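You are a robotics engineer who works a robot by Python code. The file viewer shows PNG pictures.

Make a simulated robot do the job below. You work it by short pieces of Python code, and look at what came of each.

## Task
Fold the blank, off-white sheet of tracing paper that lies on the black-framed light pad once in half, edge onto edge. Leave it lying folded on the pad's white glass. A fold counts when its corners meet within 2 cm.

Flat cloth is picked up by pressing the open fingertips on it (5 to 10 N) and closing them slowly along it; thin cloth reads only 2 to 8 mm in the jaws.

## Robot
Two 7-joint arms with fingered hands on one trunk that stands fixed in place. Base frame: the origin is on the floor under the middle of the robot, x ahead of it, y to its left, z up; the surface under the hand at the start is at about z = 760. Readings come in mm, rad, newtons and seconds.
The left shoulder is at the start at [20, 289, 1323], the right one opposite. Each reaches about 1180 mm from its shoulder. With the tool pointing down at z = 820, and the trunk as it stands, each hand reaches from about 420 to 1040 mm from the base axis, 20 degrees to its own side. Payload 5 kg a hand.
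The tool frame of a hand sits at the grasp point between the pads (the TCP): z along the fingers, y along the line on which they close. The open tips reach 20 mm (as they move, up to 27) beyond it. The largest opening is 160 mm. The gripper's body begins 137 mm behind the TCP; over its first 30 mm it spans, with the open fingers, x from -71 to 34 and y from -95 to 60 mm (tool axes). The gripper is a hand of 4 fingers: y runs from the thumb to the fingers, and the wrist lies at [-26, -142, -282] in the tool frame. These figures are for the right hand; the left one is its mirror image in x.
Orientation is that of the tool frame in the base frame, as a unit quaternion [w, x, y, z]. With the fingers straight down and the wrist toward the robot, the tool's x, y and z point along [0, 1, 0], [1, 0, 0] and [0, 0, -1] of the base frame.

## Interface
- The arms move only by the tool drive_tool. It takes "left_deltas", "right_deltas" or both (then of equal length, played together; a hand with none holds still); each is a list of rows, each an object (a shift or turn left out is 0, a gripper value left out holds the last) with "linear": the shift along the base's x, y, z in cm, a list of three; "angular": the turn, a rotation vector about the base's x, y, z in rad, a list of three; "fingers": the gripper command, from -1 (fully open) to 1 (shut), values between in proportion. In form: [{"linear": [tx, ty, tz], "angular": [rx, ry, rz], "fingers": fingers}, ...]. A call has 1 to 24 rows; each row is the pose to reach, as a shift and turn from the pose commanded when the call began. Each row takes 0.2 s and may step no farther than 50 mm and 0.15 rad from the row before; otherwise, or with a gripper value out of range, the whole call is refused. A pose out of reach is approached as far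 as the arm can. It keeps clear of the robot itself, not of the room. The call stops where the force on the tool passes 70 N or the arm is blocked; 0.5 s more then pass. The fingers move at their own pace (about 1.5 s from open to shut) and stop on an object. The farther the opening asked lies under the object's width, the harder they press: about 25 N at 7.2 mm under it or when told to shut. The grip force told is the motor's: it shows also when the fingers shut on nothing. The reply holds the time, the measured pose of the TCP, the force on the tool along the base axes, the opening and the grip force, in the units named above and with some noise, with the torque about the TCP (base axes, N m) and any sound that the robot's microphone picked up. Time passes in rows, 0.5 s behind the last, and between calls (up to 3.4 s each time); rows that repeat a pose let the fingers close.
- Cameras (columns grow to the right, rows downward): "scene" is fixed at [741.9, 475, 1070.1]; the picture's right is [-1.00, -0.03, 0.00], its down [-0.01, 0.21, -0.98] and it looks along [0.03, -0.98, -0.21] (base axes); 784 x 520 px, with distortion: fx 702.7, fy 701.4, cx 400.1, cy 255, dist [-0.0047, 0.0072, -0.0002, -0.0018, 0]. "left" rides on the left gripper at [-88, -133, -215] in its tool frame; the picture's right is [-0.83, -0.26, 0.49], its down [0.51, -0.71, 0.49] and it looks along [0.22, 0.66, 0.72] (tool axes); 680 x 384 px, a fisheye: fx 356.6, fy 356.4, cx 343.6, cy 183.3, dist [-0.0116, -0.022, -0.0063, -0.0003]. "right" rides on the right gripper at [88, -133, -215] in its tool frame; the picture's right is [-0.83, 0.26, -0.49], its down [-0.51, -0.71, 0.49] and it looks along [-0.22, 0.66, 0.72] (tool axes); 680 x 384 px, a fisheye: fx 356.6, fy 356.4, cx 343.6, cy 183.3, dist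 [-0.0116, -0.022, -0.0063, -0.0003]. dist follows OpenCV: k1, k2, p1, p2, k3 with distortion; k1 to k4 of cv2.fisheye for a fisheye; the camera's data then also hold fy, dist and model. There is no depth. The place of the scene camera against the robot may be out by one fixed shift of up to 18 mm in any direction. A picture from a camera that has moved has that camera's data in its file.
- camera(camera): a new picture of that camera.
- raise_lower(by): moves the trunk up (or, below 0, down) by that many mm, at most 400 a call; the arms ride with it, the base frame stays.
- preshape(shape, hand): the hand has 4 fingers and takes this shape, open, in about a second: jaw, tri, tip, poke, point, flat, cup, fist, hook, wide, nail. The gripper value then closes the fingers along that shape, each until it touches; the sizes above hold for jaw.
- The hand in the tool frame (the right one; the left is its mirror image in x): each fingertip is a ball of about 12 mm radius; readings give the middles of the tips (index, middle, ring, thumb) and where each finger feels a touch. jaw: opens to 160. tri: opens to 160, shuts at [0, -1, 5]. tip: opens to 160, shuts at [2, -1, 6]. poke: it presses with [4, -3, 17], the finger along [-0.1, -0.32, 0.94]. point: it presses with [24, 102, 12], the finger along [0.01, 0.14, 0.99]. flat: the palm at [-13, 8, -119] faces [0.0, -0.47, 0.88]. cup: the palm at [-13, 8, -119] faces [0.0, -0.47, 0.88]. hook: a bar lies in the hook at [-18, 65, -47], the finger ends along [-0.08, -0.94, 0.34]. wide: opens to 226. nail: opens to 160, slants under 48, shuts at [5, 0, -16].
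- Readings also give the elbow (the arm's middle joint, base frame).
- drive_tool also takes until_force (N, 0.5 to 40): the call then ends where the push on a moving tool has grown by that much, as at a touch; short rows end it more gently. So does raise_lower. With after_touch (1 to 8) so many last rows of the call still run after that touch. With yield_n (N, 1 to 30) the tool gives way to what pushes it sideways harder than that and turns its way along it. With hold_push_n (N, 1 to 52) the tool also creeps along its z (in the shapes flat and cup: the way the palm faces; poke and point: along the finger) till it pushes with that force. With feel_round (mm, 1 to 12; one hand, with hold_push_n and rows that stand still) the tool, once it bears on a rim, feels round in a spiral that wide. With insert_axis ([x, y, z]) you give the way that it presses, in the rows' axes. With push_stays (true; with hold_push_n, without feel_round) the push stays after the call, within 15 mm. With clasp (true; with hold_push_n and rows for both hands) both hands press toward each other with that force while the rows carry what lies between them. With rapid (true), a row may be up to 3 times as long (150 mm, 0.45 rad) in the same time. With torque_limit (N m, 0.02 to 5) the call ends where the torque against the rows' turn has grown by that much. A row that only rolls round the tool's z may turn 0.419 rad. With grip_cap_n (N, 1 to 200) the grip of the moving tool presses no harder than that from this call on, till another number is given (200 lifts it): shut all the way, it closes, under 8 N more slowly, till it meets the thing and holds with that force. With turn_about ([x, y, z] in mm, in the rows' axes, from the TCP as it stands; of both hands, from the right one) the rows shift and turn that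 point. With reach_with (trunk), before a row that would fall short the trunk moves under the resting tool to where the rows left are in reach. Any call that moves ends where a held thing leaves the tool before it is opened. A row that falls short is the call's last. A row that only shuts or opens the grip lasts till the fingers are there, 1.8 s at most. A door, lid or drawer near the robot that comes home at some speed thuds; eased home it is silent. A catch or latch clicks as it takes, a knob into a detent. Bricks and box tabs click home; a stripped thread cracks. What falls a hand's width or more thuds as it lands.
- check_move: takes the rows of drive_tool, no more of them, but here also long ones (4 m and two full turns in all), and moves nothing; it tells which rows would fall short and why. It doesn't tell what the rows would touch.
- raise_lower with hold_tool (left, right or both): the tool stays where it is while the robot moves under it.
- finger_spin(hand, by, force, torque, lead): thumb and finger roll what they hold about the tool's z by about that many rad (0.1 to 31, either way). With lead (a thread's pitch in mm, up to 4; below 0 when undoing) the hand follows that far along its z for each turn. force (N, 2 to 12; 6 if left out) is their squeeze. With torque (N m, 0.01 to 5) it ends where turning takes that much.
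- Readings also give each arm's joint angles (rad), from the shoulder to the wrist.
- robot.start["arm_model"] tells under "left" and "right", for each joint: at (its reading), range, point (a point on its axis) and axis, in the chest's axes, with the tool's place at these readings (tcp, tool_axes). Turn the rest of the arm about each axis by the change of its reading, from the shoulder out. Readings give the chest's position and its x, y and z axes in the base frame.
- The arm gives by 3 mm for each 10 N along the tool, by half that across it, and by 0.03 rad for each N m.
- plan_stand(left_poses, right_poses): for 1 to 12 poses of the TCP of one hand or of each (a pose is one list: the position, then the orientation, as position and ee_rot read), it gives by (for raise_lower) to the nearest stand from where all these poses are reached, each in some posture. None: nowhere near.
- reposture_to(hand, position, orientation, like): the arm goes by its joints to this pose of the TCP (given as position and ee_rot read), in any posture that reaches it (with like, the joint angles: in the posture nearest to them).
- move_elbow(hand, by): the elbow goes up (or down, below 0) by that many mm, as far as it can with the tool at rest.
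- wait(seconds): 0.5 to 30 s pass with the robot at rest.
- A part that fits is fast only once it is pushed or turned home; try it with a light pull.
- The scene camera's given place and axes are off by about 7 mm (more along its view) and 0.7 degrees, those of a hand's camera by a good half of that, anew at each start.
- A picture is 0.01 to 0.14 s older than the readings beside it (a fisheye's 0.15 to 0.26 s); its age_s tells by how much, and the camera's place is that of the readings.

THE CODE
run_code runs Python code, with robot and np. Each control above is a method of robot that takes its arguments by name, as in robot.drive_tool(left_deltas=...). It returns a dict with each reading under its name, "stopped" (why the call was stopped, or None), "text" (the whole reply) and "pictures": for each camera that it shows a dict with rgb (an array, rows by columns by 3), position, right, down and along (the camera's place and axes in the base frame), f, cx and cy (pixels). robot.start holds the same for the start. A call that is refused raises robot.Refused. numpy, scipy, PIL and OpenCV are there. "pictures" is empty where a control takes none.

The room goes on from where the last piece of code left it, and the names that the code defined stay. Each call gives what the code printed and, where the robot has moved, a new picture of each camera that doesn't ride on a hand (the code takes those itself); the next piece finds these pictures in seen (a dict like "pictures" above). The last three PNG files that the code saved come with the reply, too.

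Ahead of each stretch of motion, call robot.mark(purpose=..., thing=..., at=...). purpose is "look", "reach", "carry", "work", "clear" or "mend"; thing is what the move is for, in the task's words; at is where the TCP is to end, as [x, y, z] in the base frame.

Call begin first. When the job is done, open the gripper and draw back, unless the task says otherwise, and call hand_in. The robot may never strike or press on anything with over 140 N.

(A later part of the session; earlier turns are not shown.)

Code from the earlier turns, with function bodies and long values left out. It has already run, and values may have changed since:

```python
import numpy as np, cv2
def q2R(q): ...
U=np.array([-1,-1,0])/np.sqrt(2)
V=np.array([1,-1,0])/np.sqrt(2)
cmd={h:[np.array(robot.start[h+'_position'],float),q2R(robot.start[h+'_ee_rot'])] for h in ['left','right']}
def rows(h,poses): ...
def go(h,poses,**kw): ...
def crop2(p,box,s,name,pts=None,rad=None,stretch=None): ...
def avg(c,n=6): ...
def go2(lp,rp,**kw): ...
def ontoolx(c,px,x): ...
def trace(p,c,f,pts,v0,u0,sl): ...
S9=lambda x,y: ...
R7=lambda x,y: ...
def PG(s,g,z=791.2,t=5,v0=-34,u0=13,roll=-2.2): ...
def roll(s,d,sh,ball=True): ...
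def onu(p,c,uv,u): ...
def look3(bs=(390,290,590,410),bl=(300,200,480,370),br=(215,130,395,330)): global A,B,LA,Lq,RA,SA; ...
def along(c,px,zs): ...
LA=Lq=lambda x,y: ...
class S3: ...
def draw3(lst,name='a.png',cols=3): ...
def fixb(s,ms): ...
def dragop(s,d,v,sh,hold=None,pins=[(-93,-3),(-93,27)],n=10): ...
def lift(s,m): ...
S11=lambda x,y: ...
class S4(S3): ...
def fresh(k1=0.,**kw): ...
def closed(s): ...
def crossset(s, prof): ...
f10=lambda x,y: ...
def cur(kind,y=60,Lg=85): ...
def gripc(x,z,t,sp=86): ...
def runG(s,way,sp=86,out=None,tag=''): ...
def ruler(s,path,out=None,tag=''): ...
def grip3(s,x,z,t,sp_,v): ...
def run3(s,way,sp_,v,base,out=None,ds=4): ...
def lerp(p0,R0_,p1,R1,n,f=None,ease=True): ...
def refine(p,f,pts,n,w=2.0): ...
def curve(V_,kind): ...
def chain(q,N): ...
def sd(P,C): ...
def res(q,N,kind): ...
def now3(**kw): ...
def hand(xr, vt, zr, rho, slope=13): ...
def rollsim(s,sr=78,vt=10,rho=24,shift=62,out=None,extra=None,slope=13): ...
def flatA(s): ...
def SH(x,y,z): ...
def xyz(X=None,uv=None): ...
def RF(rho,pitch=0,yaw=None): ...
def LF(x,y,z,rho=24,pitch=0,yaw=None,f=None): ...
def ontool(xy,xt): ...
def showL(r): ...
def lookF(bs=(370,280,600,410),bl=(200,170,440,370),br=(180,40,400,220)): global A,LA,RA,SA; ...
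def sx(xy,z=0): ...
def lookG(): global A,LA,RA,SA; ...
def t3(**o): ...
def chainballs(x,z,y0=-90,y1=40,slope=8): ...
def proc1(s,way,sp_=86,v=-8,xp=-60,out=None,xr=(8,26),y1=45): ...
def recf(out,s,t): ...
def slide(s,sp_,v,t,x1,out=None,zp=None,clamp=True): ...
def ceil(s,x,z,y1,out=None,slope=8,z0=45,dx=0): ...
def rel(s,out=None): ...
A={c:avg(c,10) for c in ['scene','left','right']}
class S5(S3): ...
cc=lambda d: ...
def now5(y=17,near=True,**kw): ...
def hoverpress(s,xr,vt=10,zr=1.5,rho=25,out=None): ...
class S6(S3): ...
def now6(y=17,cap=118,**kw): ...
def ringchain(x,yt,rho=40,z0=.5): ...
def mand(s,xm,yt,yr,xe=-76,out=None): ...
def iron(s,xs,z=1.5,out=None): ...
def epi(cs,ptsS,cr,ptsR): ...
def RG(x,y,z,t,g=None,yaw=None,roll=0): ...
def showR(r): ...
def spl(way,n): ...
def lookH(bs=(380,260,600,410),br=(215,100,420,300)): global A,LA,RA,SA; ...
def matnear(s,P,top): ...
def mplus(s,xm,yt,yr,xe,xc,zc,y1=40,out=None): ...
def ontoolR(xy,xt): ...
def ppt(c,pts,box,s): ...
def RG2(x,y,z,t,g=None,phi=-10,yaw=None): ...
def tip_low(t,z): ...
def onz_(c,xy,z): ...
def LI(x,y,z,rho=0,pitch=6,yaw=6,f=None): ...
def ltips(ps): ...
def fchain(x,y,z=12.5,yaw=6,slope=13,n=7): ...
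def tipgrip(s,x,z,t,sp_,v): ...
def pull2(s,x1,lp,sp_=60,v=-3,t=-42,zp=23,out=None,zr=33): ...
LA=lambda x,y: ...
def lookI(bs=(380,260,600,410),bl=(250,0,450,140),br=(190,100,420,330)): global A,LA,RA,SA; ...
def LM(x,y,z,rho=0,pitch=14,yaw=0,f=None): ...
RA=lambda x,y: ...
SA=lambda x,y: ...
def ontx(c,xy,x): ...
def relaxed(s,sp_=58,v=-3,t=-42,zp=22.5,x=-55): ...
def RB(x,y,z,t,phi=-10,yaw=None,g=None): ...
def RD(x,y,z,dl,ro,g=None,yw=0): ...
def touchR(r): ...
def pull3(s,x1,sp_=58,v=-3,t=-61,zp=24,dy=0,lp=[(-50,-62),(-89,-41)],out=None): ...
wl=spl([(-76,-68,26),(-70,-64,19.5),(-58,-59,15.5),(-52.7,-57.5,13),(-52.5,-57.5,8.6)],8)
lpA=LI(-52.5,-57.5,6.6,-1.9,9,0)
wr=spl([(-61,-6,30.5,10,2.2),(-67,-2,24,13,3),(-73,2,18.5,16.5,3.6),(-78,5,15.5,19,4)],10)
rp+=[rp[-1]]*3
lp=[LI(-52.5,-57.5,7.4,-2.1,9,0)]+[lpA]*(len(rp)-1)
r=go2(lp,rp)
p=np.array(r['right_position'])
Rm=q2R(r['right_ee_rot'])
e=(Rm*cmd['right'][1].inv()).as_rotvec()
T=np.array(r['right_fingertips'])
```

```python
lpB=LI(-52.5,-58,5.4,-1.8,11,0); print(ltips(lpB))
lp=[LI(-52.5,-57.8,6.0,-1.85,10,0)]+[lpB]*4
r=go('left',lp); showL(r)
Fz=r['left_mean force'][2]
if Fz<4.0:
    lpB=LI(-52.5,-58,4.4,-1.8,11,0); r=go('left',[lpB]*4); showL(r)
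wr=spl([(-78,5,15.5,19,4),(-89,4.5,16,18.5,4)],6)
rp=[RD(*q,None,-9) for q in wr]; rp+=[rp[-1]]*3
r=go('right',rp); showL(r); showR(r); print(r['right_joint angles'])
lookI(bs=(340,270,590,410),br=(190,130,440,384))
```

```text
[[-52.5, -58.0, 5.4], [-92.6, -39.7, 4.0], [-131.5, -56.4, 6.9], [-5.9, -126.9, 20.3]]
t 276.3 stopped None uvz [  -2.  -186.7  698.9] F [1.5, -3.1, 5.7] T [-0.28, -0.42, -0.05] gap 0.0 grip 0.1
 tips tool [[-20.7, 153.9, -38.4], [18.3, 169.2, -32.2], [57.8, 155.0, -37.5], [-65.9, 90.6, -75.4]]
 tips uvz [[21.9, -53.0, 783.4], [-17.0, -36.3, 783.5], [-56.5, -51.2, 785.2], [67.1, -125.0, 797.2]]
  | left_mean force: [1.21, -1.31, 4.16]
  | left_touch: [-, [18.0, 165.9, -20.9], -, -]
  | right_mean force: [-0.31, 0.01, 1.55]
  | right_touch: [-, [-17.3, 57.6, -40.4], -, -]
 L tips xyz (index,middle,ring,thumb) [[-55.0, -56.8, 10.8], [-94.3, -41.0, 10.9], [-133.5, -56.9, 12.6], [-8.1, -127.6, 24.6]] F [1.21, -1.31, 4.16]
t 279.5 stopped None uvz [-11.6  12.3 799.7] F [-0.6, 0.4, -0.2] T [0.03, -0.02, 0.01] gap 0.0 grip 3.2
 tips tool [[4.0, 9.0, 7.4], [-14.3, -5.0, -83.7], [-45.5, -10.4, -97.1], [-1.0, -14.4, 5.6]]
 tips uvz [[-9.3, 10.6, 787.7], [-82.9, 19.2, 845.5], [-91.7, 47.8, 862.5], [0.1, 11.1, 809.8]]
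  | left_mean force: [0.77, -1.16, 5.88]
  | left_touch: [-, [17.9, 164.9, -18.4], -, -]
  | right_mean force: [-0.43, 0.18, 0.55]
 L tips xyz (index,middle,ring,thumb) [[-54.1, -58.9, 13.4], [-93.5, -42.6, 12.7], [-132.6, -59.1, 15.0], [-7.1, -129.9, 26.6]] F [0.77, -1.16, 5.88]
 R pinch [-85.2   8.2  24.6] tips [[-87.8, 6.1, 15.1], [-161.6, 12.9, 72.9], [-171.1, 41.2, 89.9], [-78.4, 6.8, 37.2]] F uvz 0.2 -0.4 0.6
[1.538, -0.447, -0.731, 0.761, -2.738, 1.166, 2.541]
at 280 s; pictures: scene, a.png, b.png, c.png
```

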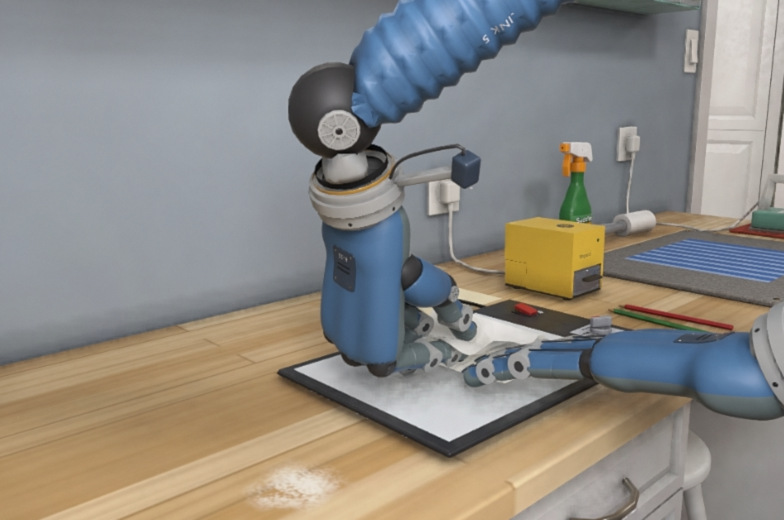

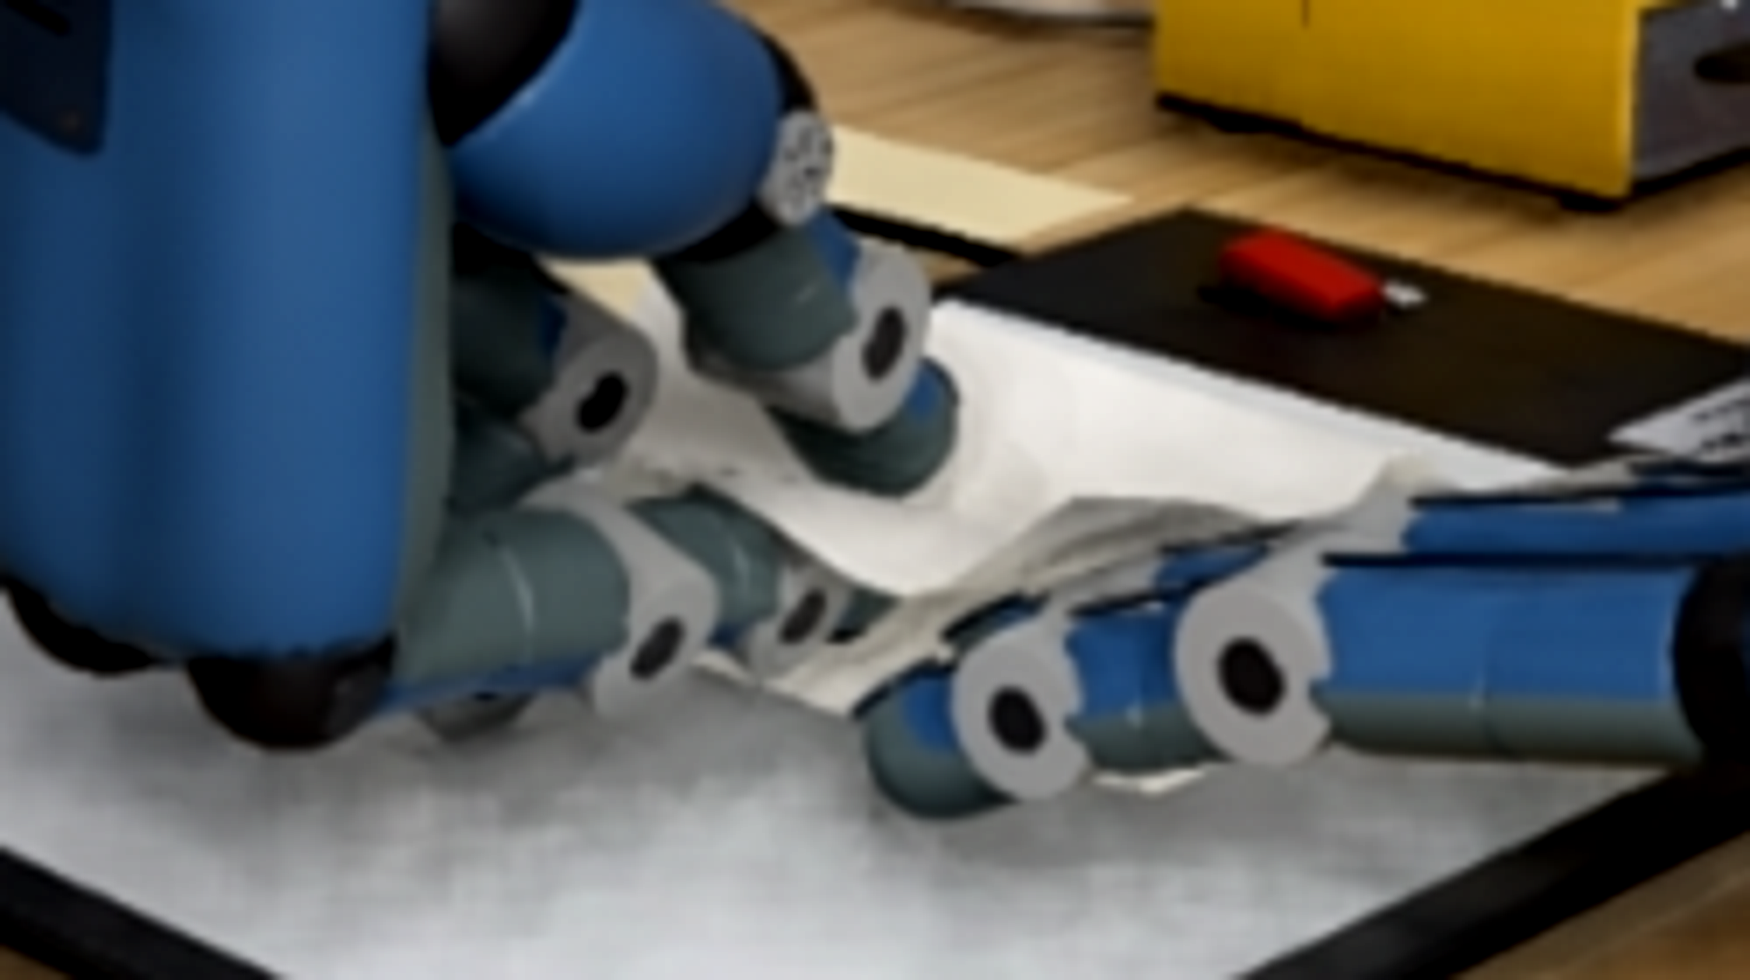

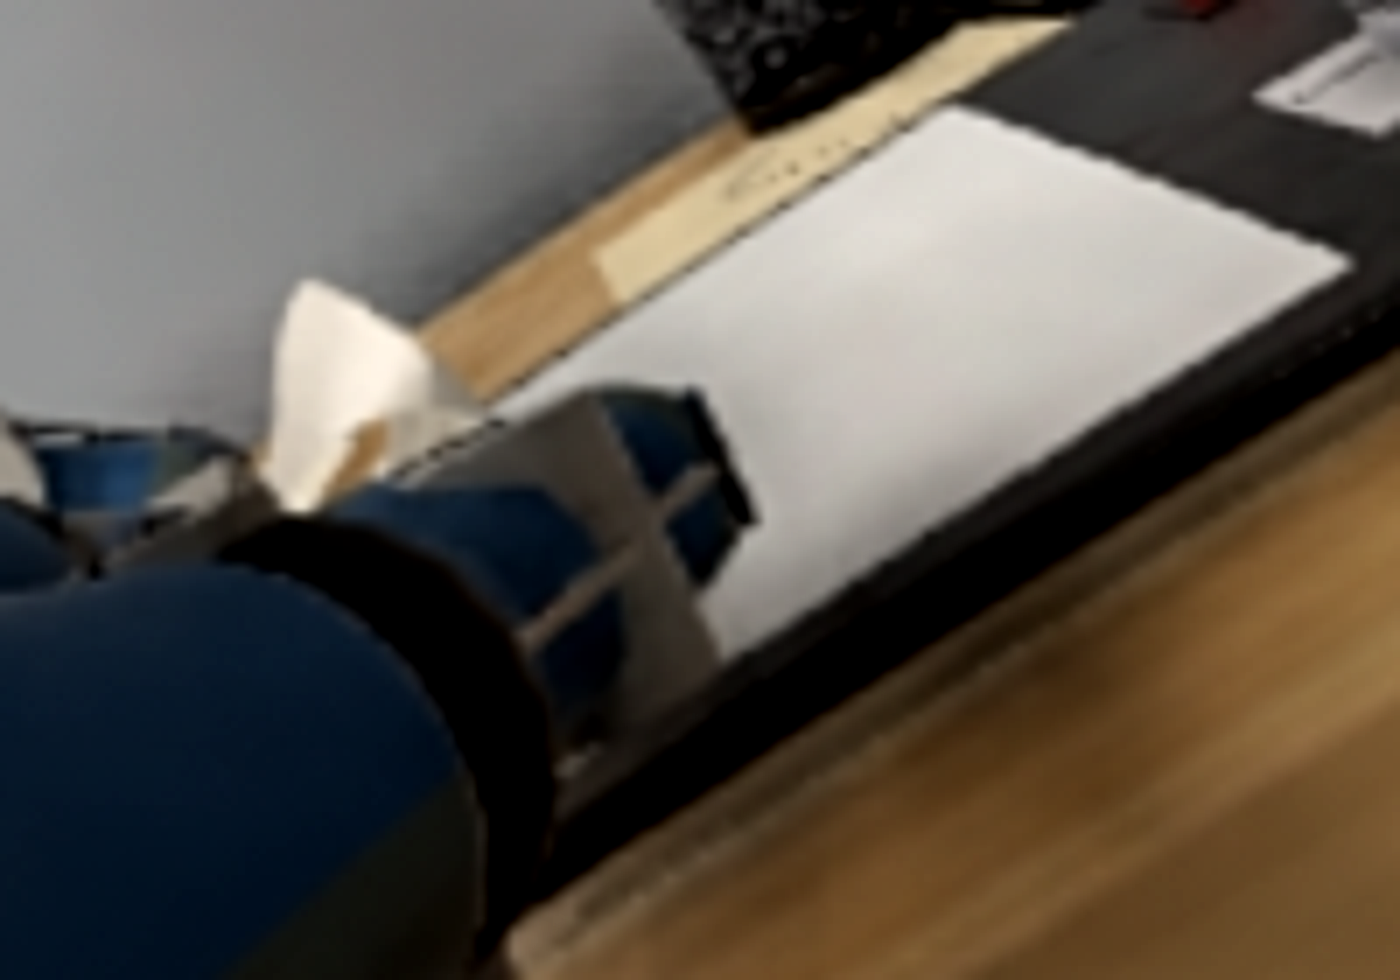

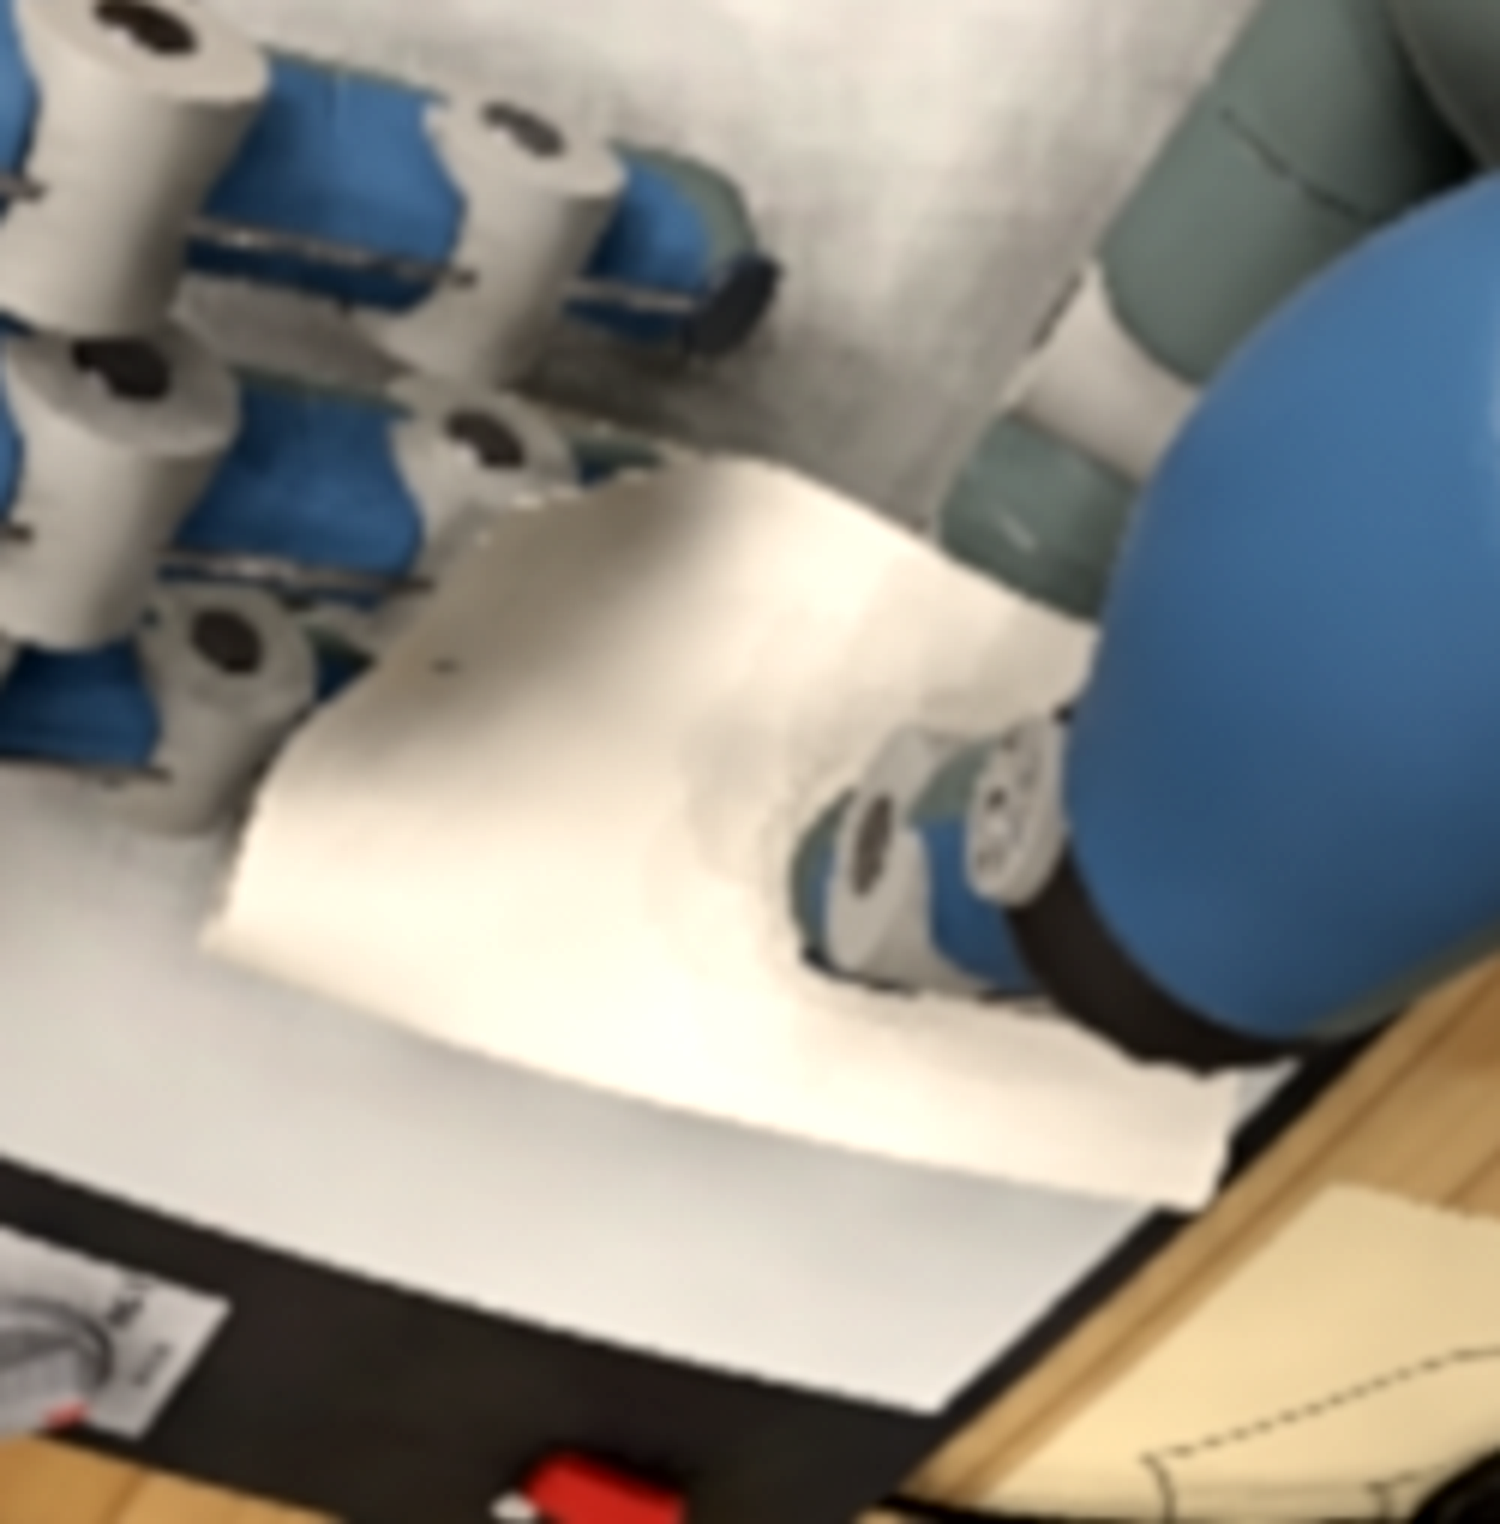

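```python
print([sx(q,1.5).tolist() for q in [(697,660),(845,714)]],'near',sx((1150,795),2))
rp=[RD(-90,4.5,14.6,18.3,4,None,-9),RD(-90.7,4.5,13,18.1,4,None,-9),RD(-91,4.5,11.5,18,4,None,-9),RD(-91,4.5,10.3,18,4,None,-9)]; rp+=[rp[-1]]*3
r=go('right',rp); showR(r); touchR(r)
p=np.array(r['right_position']); Rm=q2R(r['right_ee_rot']); T=np.array(r['right_fingertips']); print('nail',xyz(p+Rm.apply(T[0]+[4.2,5.75,14.1])))
A['scene']=avg('scene',8); crop2(A['scene'],(400,320,500,390),14,'a.png',stretch=(40,235))
```

```text
[[-107.1, 16.6, 1.5], [-106.9, -15.6, 1.5]] near [-98.3 -69.9   2. ]
t 281.7 stopped None uvz [-14.4  10.1 794.7] F [3.3, 1.9, 6.1] T [0.05, -0.07, 0.01] gap 0.0 grip 5.1
 tips tool [[4.0, 8.0, 6.8], [-15.0, -5.5, -88.9], [-45.4, -8.0, -101.6], [-0.8, -15.2, 6.1]]
 tips uvz [[-12.3, 8.1, 783.8], [-89.6, 17.7, 844.0], [-98.8, 46.2, 858.1], [-1.8, 8.5, 805.1]]
  | left_mean force: [0.33, -1.38, 6.23]
  | left_touch: [-, [18.7, 164.8, -18.3], -, -]
  | right_mean force: [1.58, 1.05, 4.51]
  | right_touch: [[9.1, 14.3, 21.3], -, -, -]
 R pinch [-88.    6.   19.5] tips [[-90.7, 3.5, 11.2], [-168.2, 11.2, 71.4], [-178.1, 39.5, 85.5], [-80.2, 4.1, 32.5]] F uvz -1.9 0.4 4.5
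[[9.1, 14.3, 21.3], None, None, None]
 touch at [-80.9   0.9  -2. ]
nail [-81.1   1.6  -1.1]
at 282 s; pictures: scene, a.png
```

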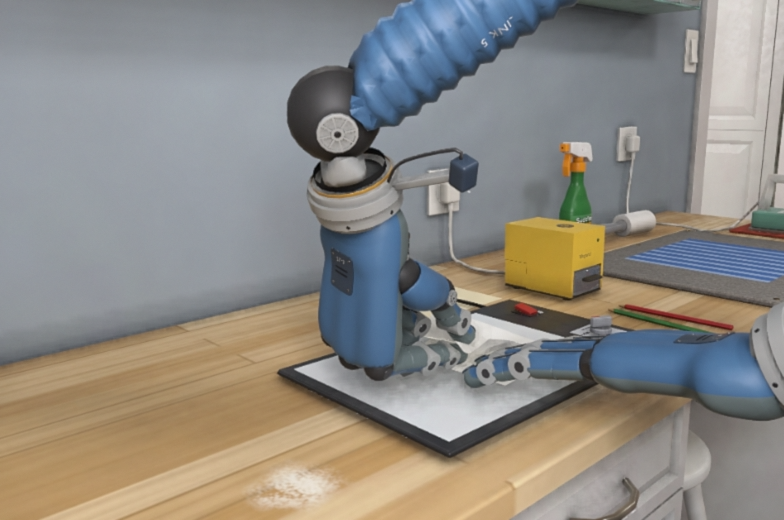

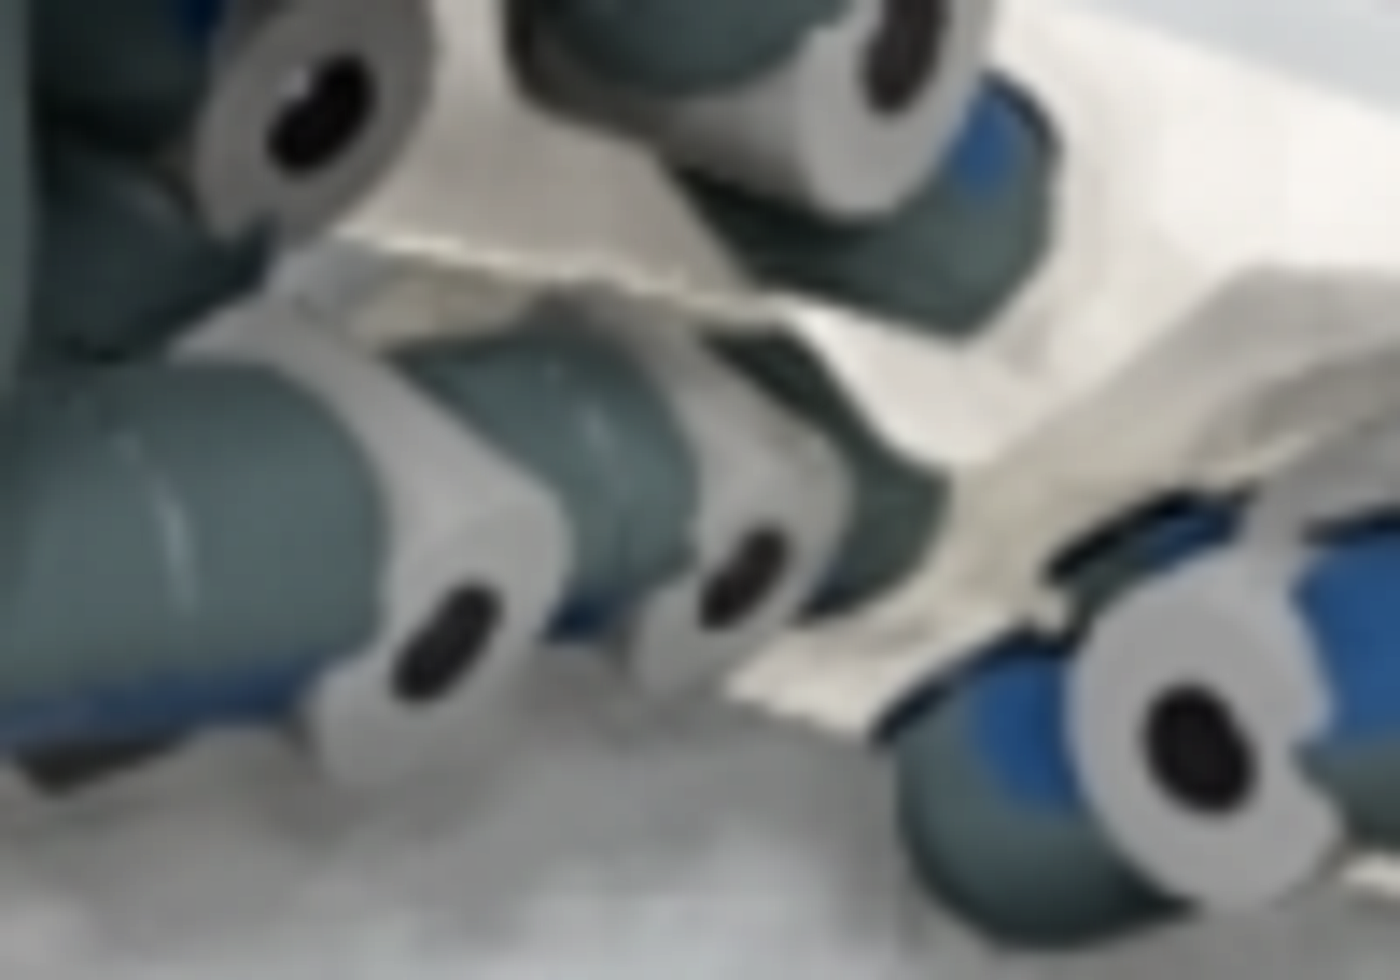

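```python
rp=[RD(-91.2,4,10.1,19,4.2,None,-9),RD(-91.4,3.7,9.9,20,4.4,None,-9),RD(-91.6,3.5,9.7,21,4.5,None,-9)]; rp+=[rp[-1]]*3
print(robot.check_move(right_deltas=rows('right',rp))['text'])
r=go('right',rp); showR(r); touchR(r)
p=np.array(r['right_position']); Rm=q2R(r['right_ee_rot']); T=np.array(r['right_fingertips']); print('nail',xyz(p+Rm.apply(T[0]+[4.2,5.75,14.1])))
e=(Rm*cmd['right'][1].inv()).as_rotvec(); print('err rot uvz deg',np.degrees([e@U,e@V,e[2]]).round(2))
A['scene']=avg('scene',8); crop2(A['scene'],(400,320,500,390),14,'a.png',stretch=(40,235))
```

```text
every row is in reach
right fingertips at the last pose, as now bent (base frame): [[705.0, -274.0, 782.0], [768.0, -223.0, 839.0], [794.0, -236.0, 854.0], [699.0, -281.0, 804.0]]
t 283.5 stopped None uvz [-22.2  11.7 794.8] F [1.4, -2.2, 5.2] T [0.06, -0.33, -0.16] gap 0.0 grip 5.3
 tips tool [[4.0, 8.0, 6.8], [-15.5, -4.7, -89.6], [-45.4, -8.0, -101.6], [-1.0, -14.1, 6.2]]
 tips uvz [[-19.6, 9.9, 784.0], [-100.6, 19.0, 840.6], [-109.5, 46.6, 854.9], [-10.5, 10.5, 804.7]]
  | left_mean force: [0.64, -1.19, 5.19]
  | left_touch: [-, [18.7, 165.0, -20.6], -, -]
  | right_mean force: [1.32, -1.63, 5.56]
  | right_touch: [-, [-16.7, 52.1, -41.9], -, -]
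 R pinch [-95.8   7.5  19.8] tips [[-98.1, 5.1, 11.4], [-179.3, 12.2, 68.0], [-188.8, 39.6, 82.3], [-89.0, 5.9, 32.1]] F uvz 0.2 2.1 5.6
[None, [-16.7, 52.1, -41.9], None, None]
 touch at [-161.4   28.6   -2.1]
nail [-87.9   3.5  -0.6]
err rot uvz deg [-0.15 -0.31 -0.09]
at 287 s; pictures: scene, a.png
```

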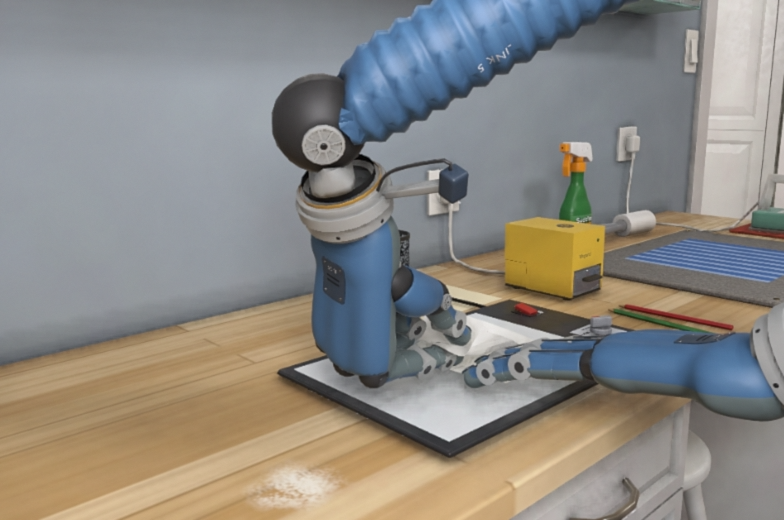

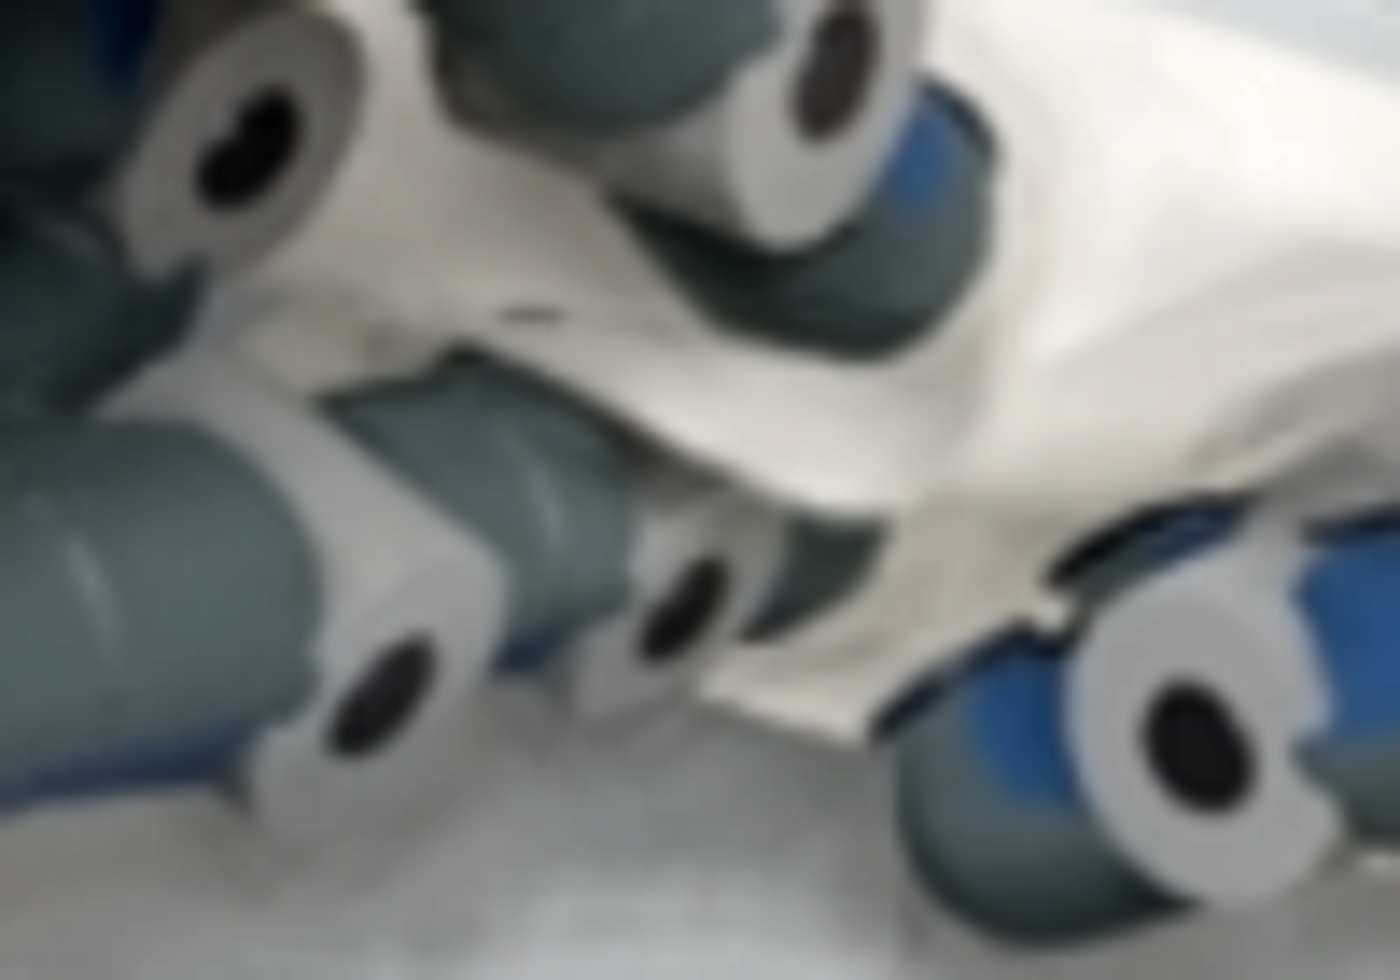

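```python
rp=[RD(-91,3.7,10.2,20,4.3,None,-9),RD(-90.5,4,10.2,19.2,4.1,None,-9),RD(-90.3,4,9.8,18.7,4,None,-9)]; rp+=[rp[-1]]*4
r=go('right',rp); showR(r); touchR(r)
p=np.array(r['right_position']); Rm=q2R(r['right_ee_rot']); T=np.array(r['right_fingertips']); print('nail',xyz(p+Rm.apply(T[0]+[4.2,5.75,14.1])),r['right_joint angles'])
lookI(bs=(340,270,590,410),br=(190,130,440,384))
```

```text
t 292.2 stopped None uvz [-18.7  10.4 795.6] F [4.3, 4.2, 8.0] T [0.12, -0.09, 0.01] gap 0.0 grip 4.6
 tips tool [[4.0, 8.0, 6.8], [-15.5, -4.7, -89.6], [-45.4, -8.0, -101.6], [-1.0, -14.1, 6.2]]
 tips uvz [[-16.6, 8.4, 784.8], [-95.3, 18.4, 844.2], [-103.8, 46.3, 858.3], [-6.6, 9.3, 805.1]]
  | left_mean force: [2.07, -2.31, 5.23]
  | left_touch: [-, [17.7, 165.5, -20.1], -, -]
  | right_mean force: [3.67, 3.19, 7.51]
  | right_touch: [[8.7, 14.8, 16.9], [-17.1, 53.8, -41.4], -, -]
 R pinch [-92.4   6.1  20.4] tips [[-95.0, 3.7, 12.2], [-173.9, 11.8, 71.6], [-183.1, 39.4, 85.7], [-85.0, 4.8, 32.5]] F uvz -4.9 0.3 7.5
[[8.7, 14.8, 16.9], [-17.1, 53.8, -41.4], None, None]
 touch at [-89.3   1.1   0.7]
 touch at [-159.2   27.5   -1.1]
nail [-85.3   1.8  -0.2] [1.501, -0.442, -0.789, 0.702, -2.69, 1.201, 2.536]
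at 292 s; pictures: scene, a.png, b.png, c.png
```

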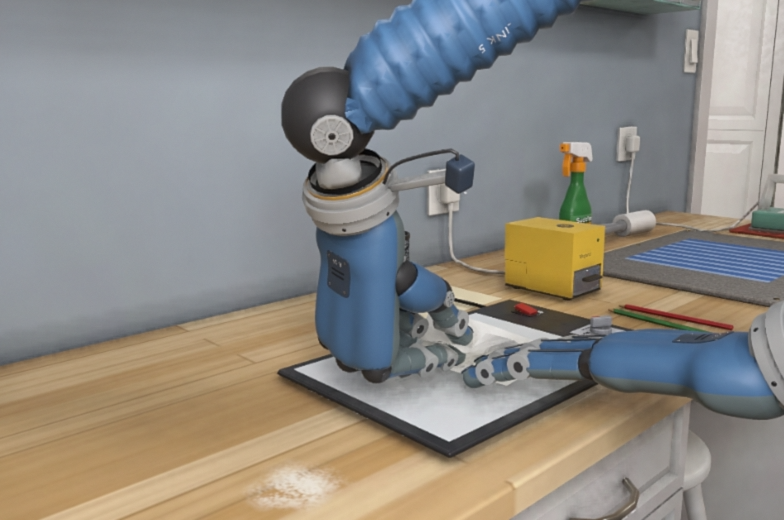

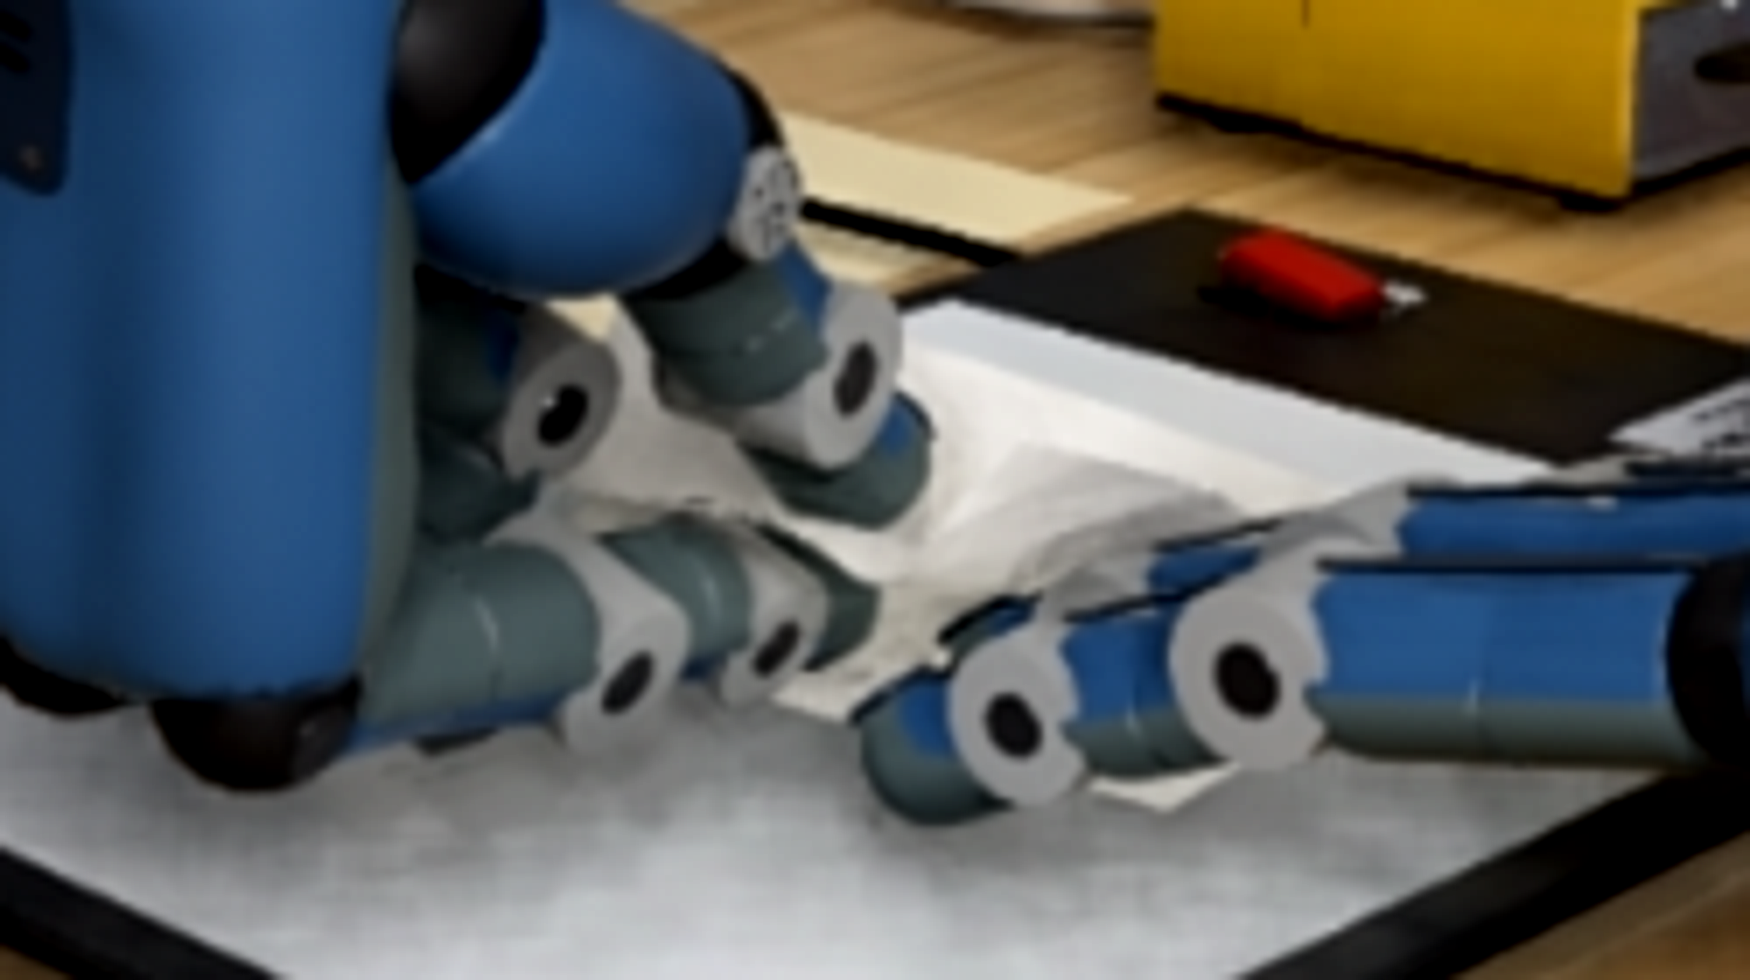

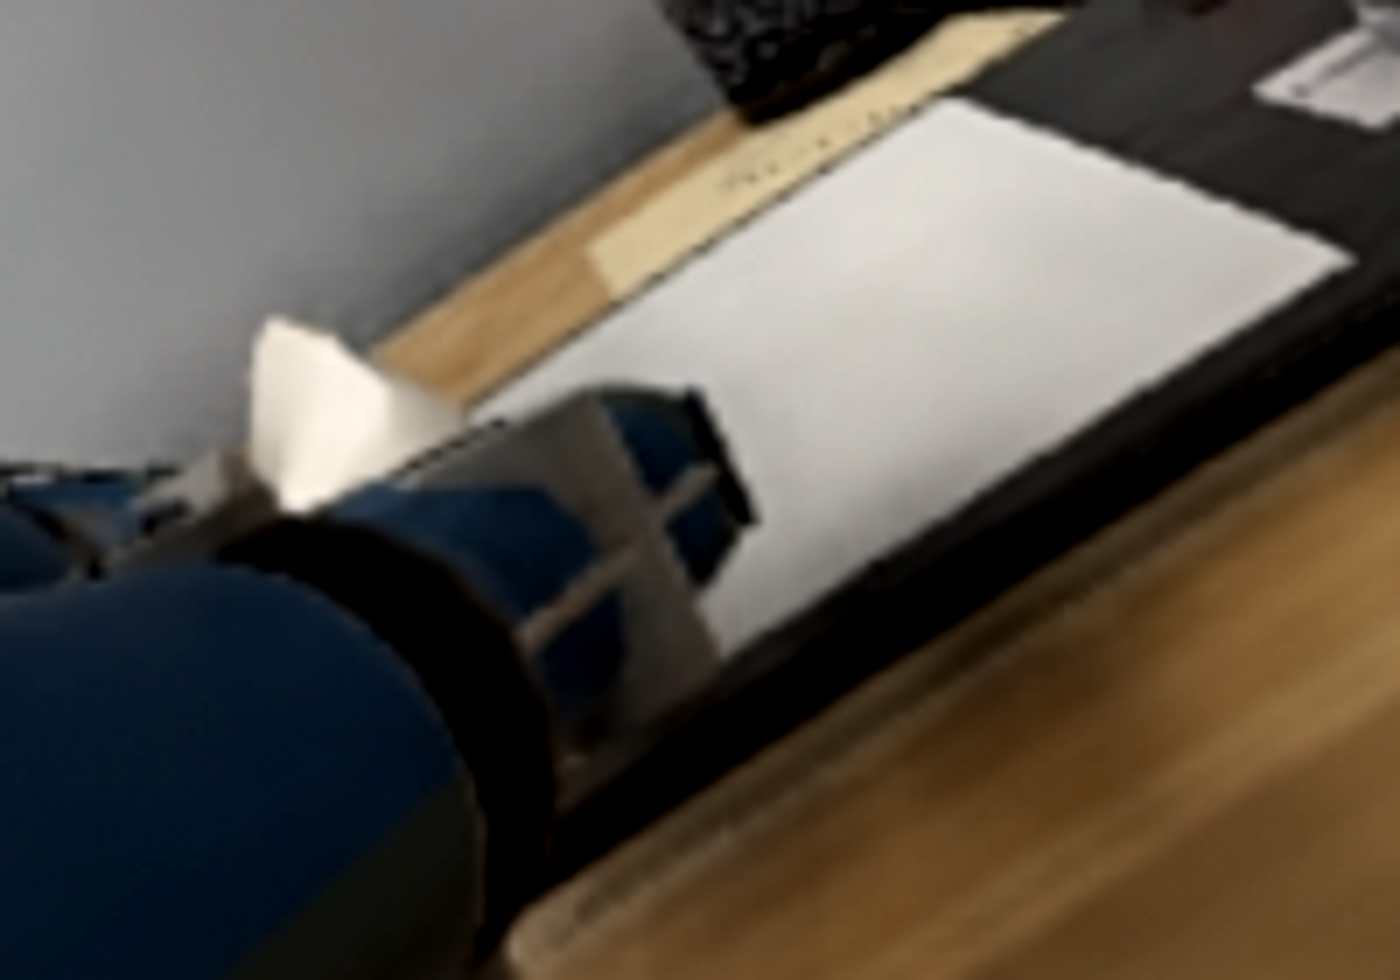

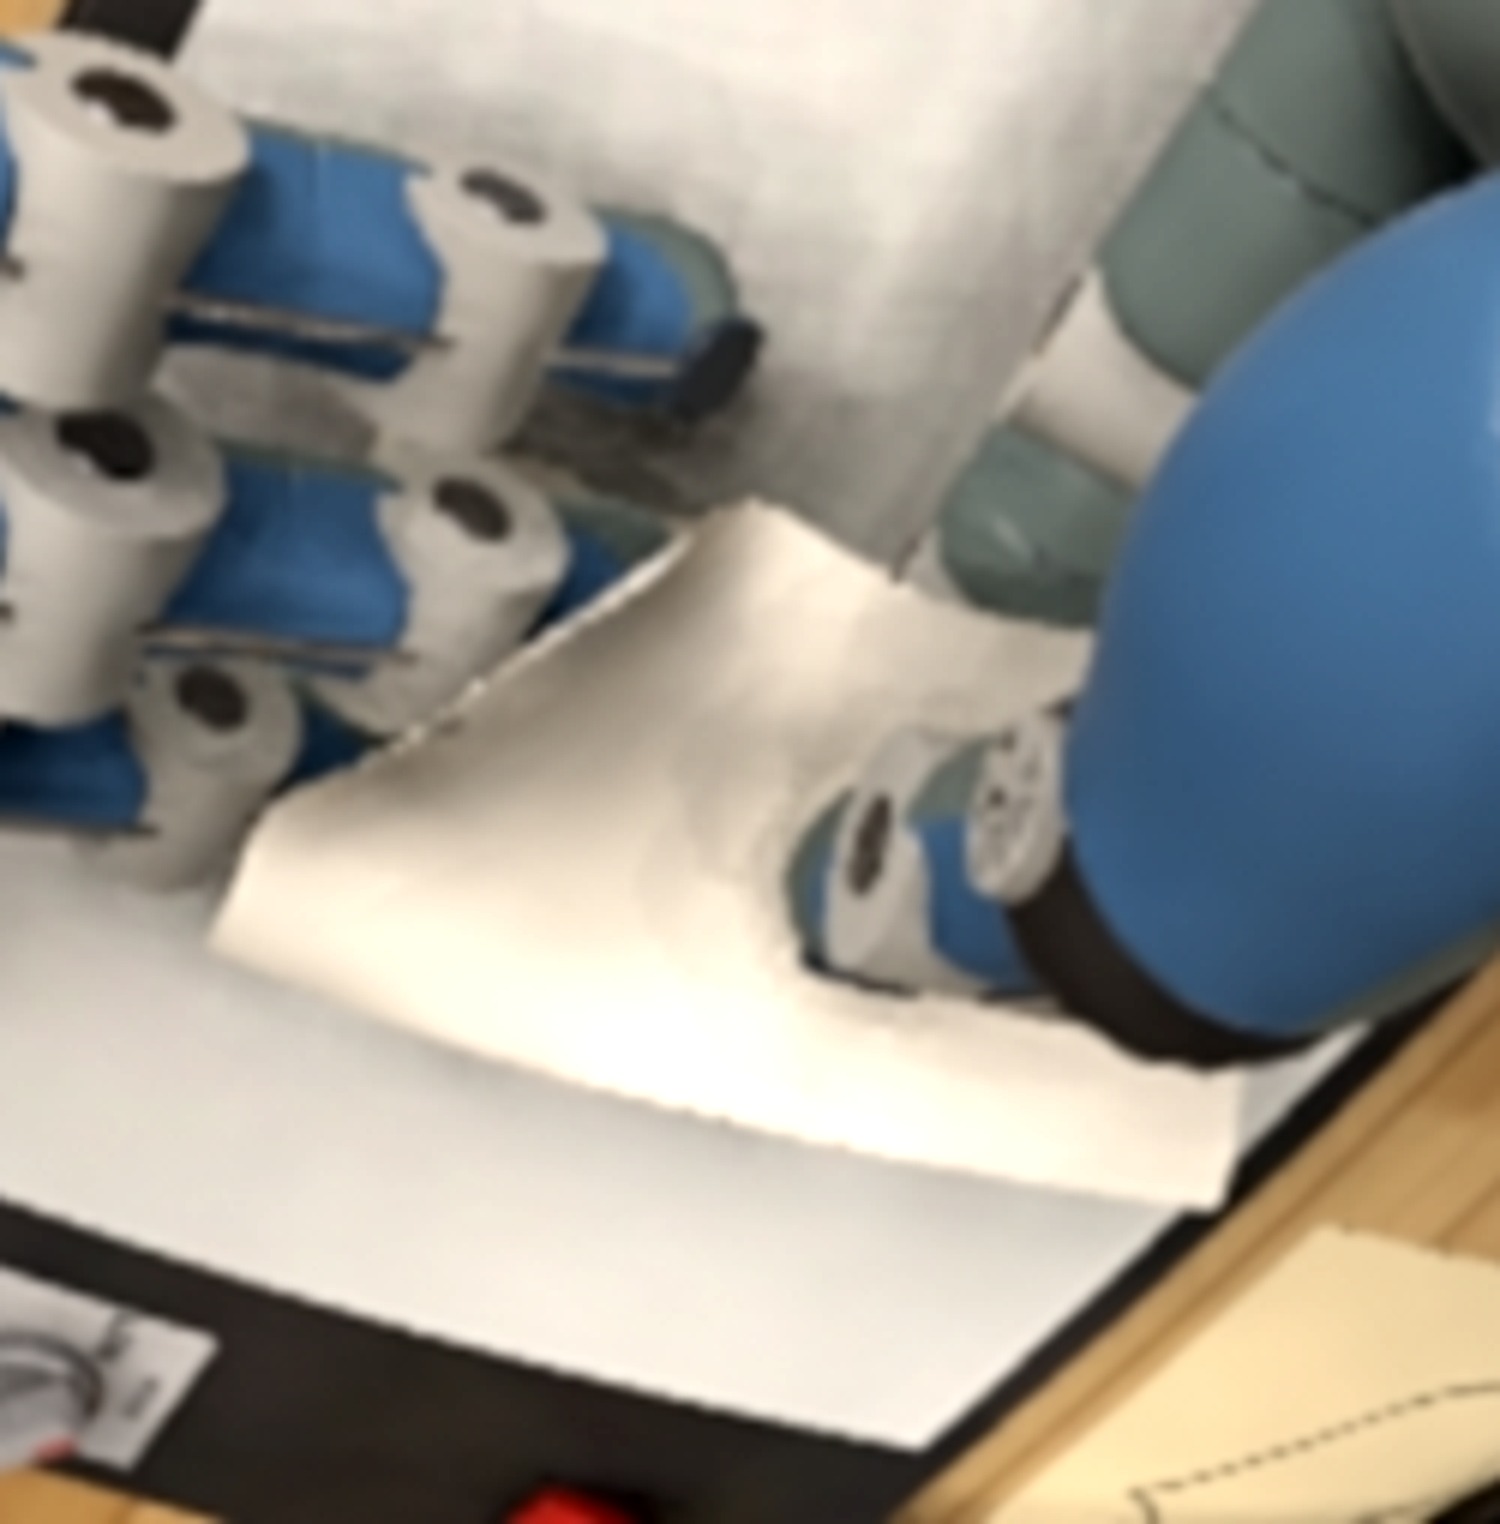

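```python
TL=np.array(r['left_fingertips']); MID=TL[1]; IDX=TL[0]
m1=xyz(cmd['left'][0]+cmd['left'][1].apply(MID)); print(m1)
rpC=RD(-93.6,4,9.9,18.7,4,None,-9)
wl=spl([(m1[0],m1[1]-1,13.0,-3,10,0),(m1[0]+.5,m1[1]-12,14.6,-3.3,8.5,0),(m1[0]+1,m1[1]-28,15,-3.4,8,0),(m1[0]+4,-98,16.5,-2.4,7,1),(-78,-118,30,5,6,3),(-42,-118,60,17,4,6),(-6,-98,76,25,2,8)],16)
lp=[LM(m1[0],m1[1],m1[2],-1.8,11,0)]*2+[LM(m1[0],m1[1],8,-2.2,10.6,0),LM(m1[0],m1[1]-.5,11,-2.6,10.3,0),LM(m1[0],m1[1]-1,13.0,-3,10,0)]+[LM(*q) for q in wl]; lp+=[lp[-1]]*2
rp=[RD(-92,4,9.85,18.7,4,None,-9)]+[rpC]*(len(lp)-1)
robot.mark(purpose='reach',thing='fold of the tracing paper',at=[float(v) for v in lp[-1][0]])
r=go2(lp,rp); showL(r); showR(r); touchR(r)
lookI(bs=(340,270,590,410),bl=(220,40,460,220),br=(190,130,440,384))
```

```text
[-92.2 -40.6   5.3]
t 297.2 stopped None uvz [ 149.2 -224.6  762.9] F [0.0, -0.4, 0.7] T [0.02, 0.01, -0.06] gap 153.6 grip 0.1
 tips tool [[-21.2, 152.3, -39.2], [18.2, 168.8, -31.2], [57.8, 155.0, -37.5], [-65.9, 90.6, -75.4]]
 tips uvz [[106.9, -110.5, 864.7], [68.9, -97.7, 848.0], [35.9, -118.0, 830.7], [155.4, -175.2, 888.5]]
  | left_mean force: [-0.22, -0.37, -0.46]
  | right_mean force: [3.57, 4.08, 7.92]
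  | right_touch: [[9.1, 15.5, 17.4], [-16.9, 52.8, -41.0], -, -]
t 297.2 stopped None uvz [-17.7  10.3 795.5] F [2.1, 3.4, 7.3] T [0.16, -0.08, 0.03] gap 0.0 grip 4.8
 tips tool [[4.0, 8.0, 6.8], [-15.5, -4.7, -89.6], [-45.4, -8.0, -101.6], [-1.0, -14.1, 6.2]]
 tips uvz [[-15.6, 8.3, 784.7], [-94.5, 18.3, 843.9], [-102.8, 46.2, 858.1], [-5.7, 9.1, 805.0]]
  | left_mean force: [-0.22, -0.37, -0.46]
  | right_mean force: [3.57, 4.08, 7.92]
  | right_touch: [[9.1, 15.5, 17.4], [-16.9, 52.8, -41.0], -, -]
 L tips xyz (index,middle,ring,thumb) [[31.3, -112.2, 92.1], [-7.0, -100.3, 75.4], [-39.4, -121.4, 58.1], [81.4, -175.7, 115.9]] F [-0.22, -0.37, -0.46]
 R pinch [-91.4   6.   20.4] tips [[-94.0, 3.6, 12.1], [-173.1, 11.7, 71.3], [-182.1, 39.4, 85.5], [-84.1, 4.6, 32.4]] F uvz -5.4 -0.4 7.9
[[9.1, 15.5, 17.4], [-16.9, 52.8, -41.0], None, None]
 touch at [-88.1   0.8  -0.3]
 touch at [-157.2   27.4   -0.6]
at 297 s; pictures: scene, a.png, b.png, c.png
```

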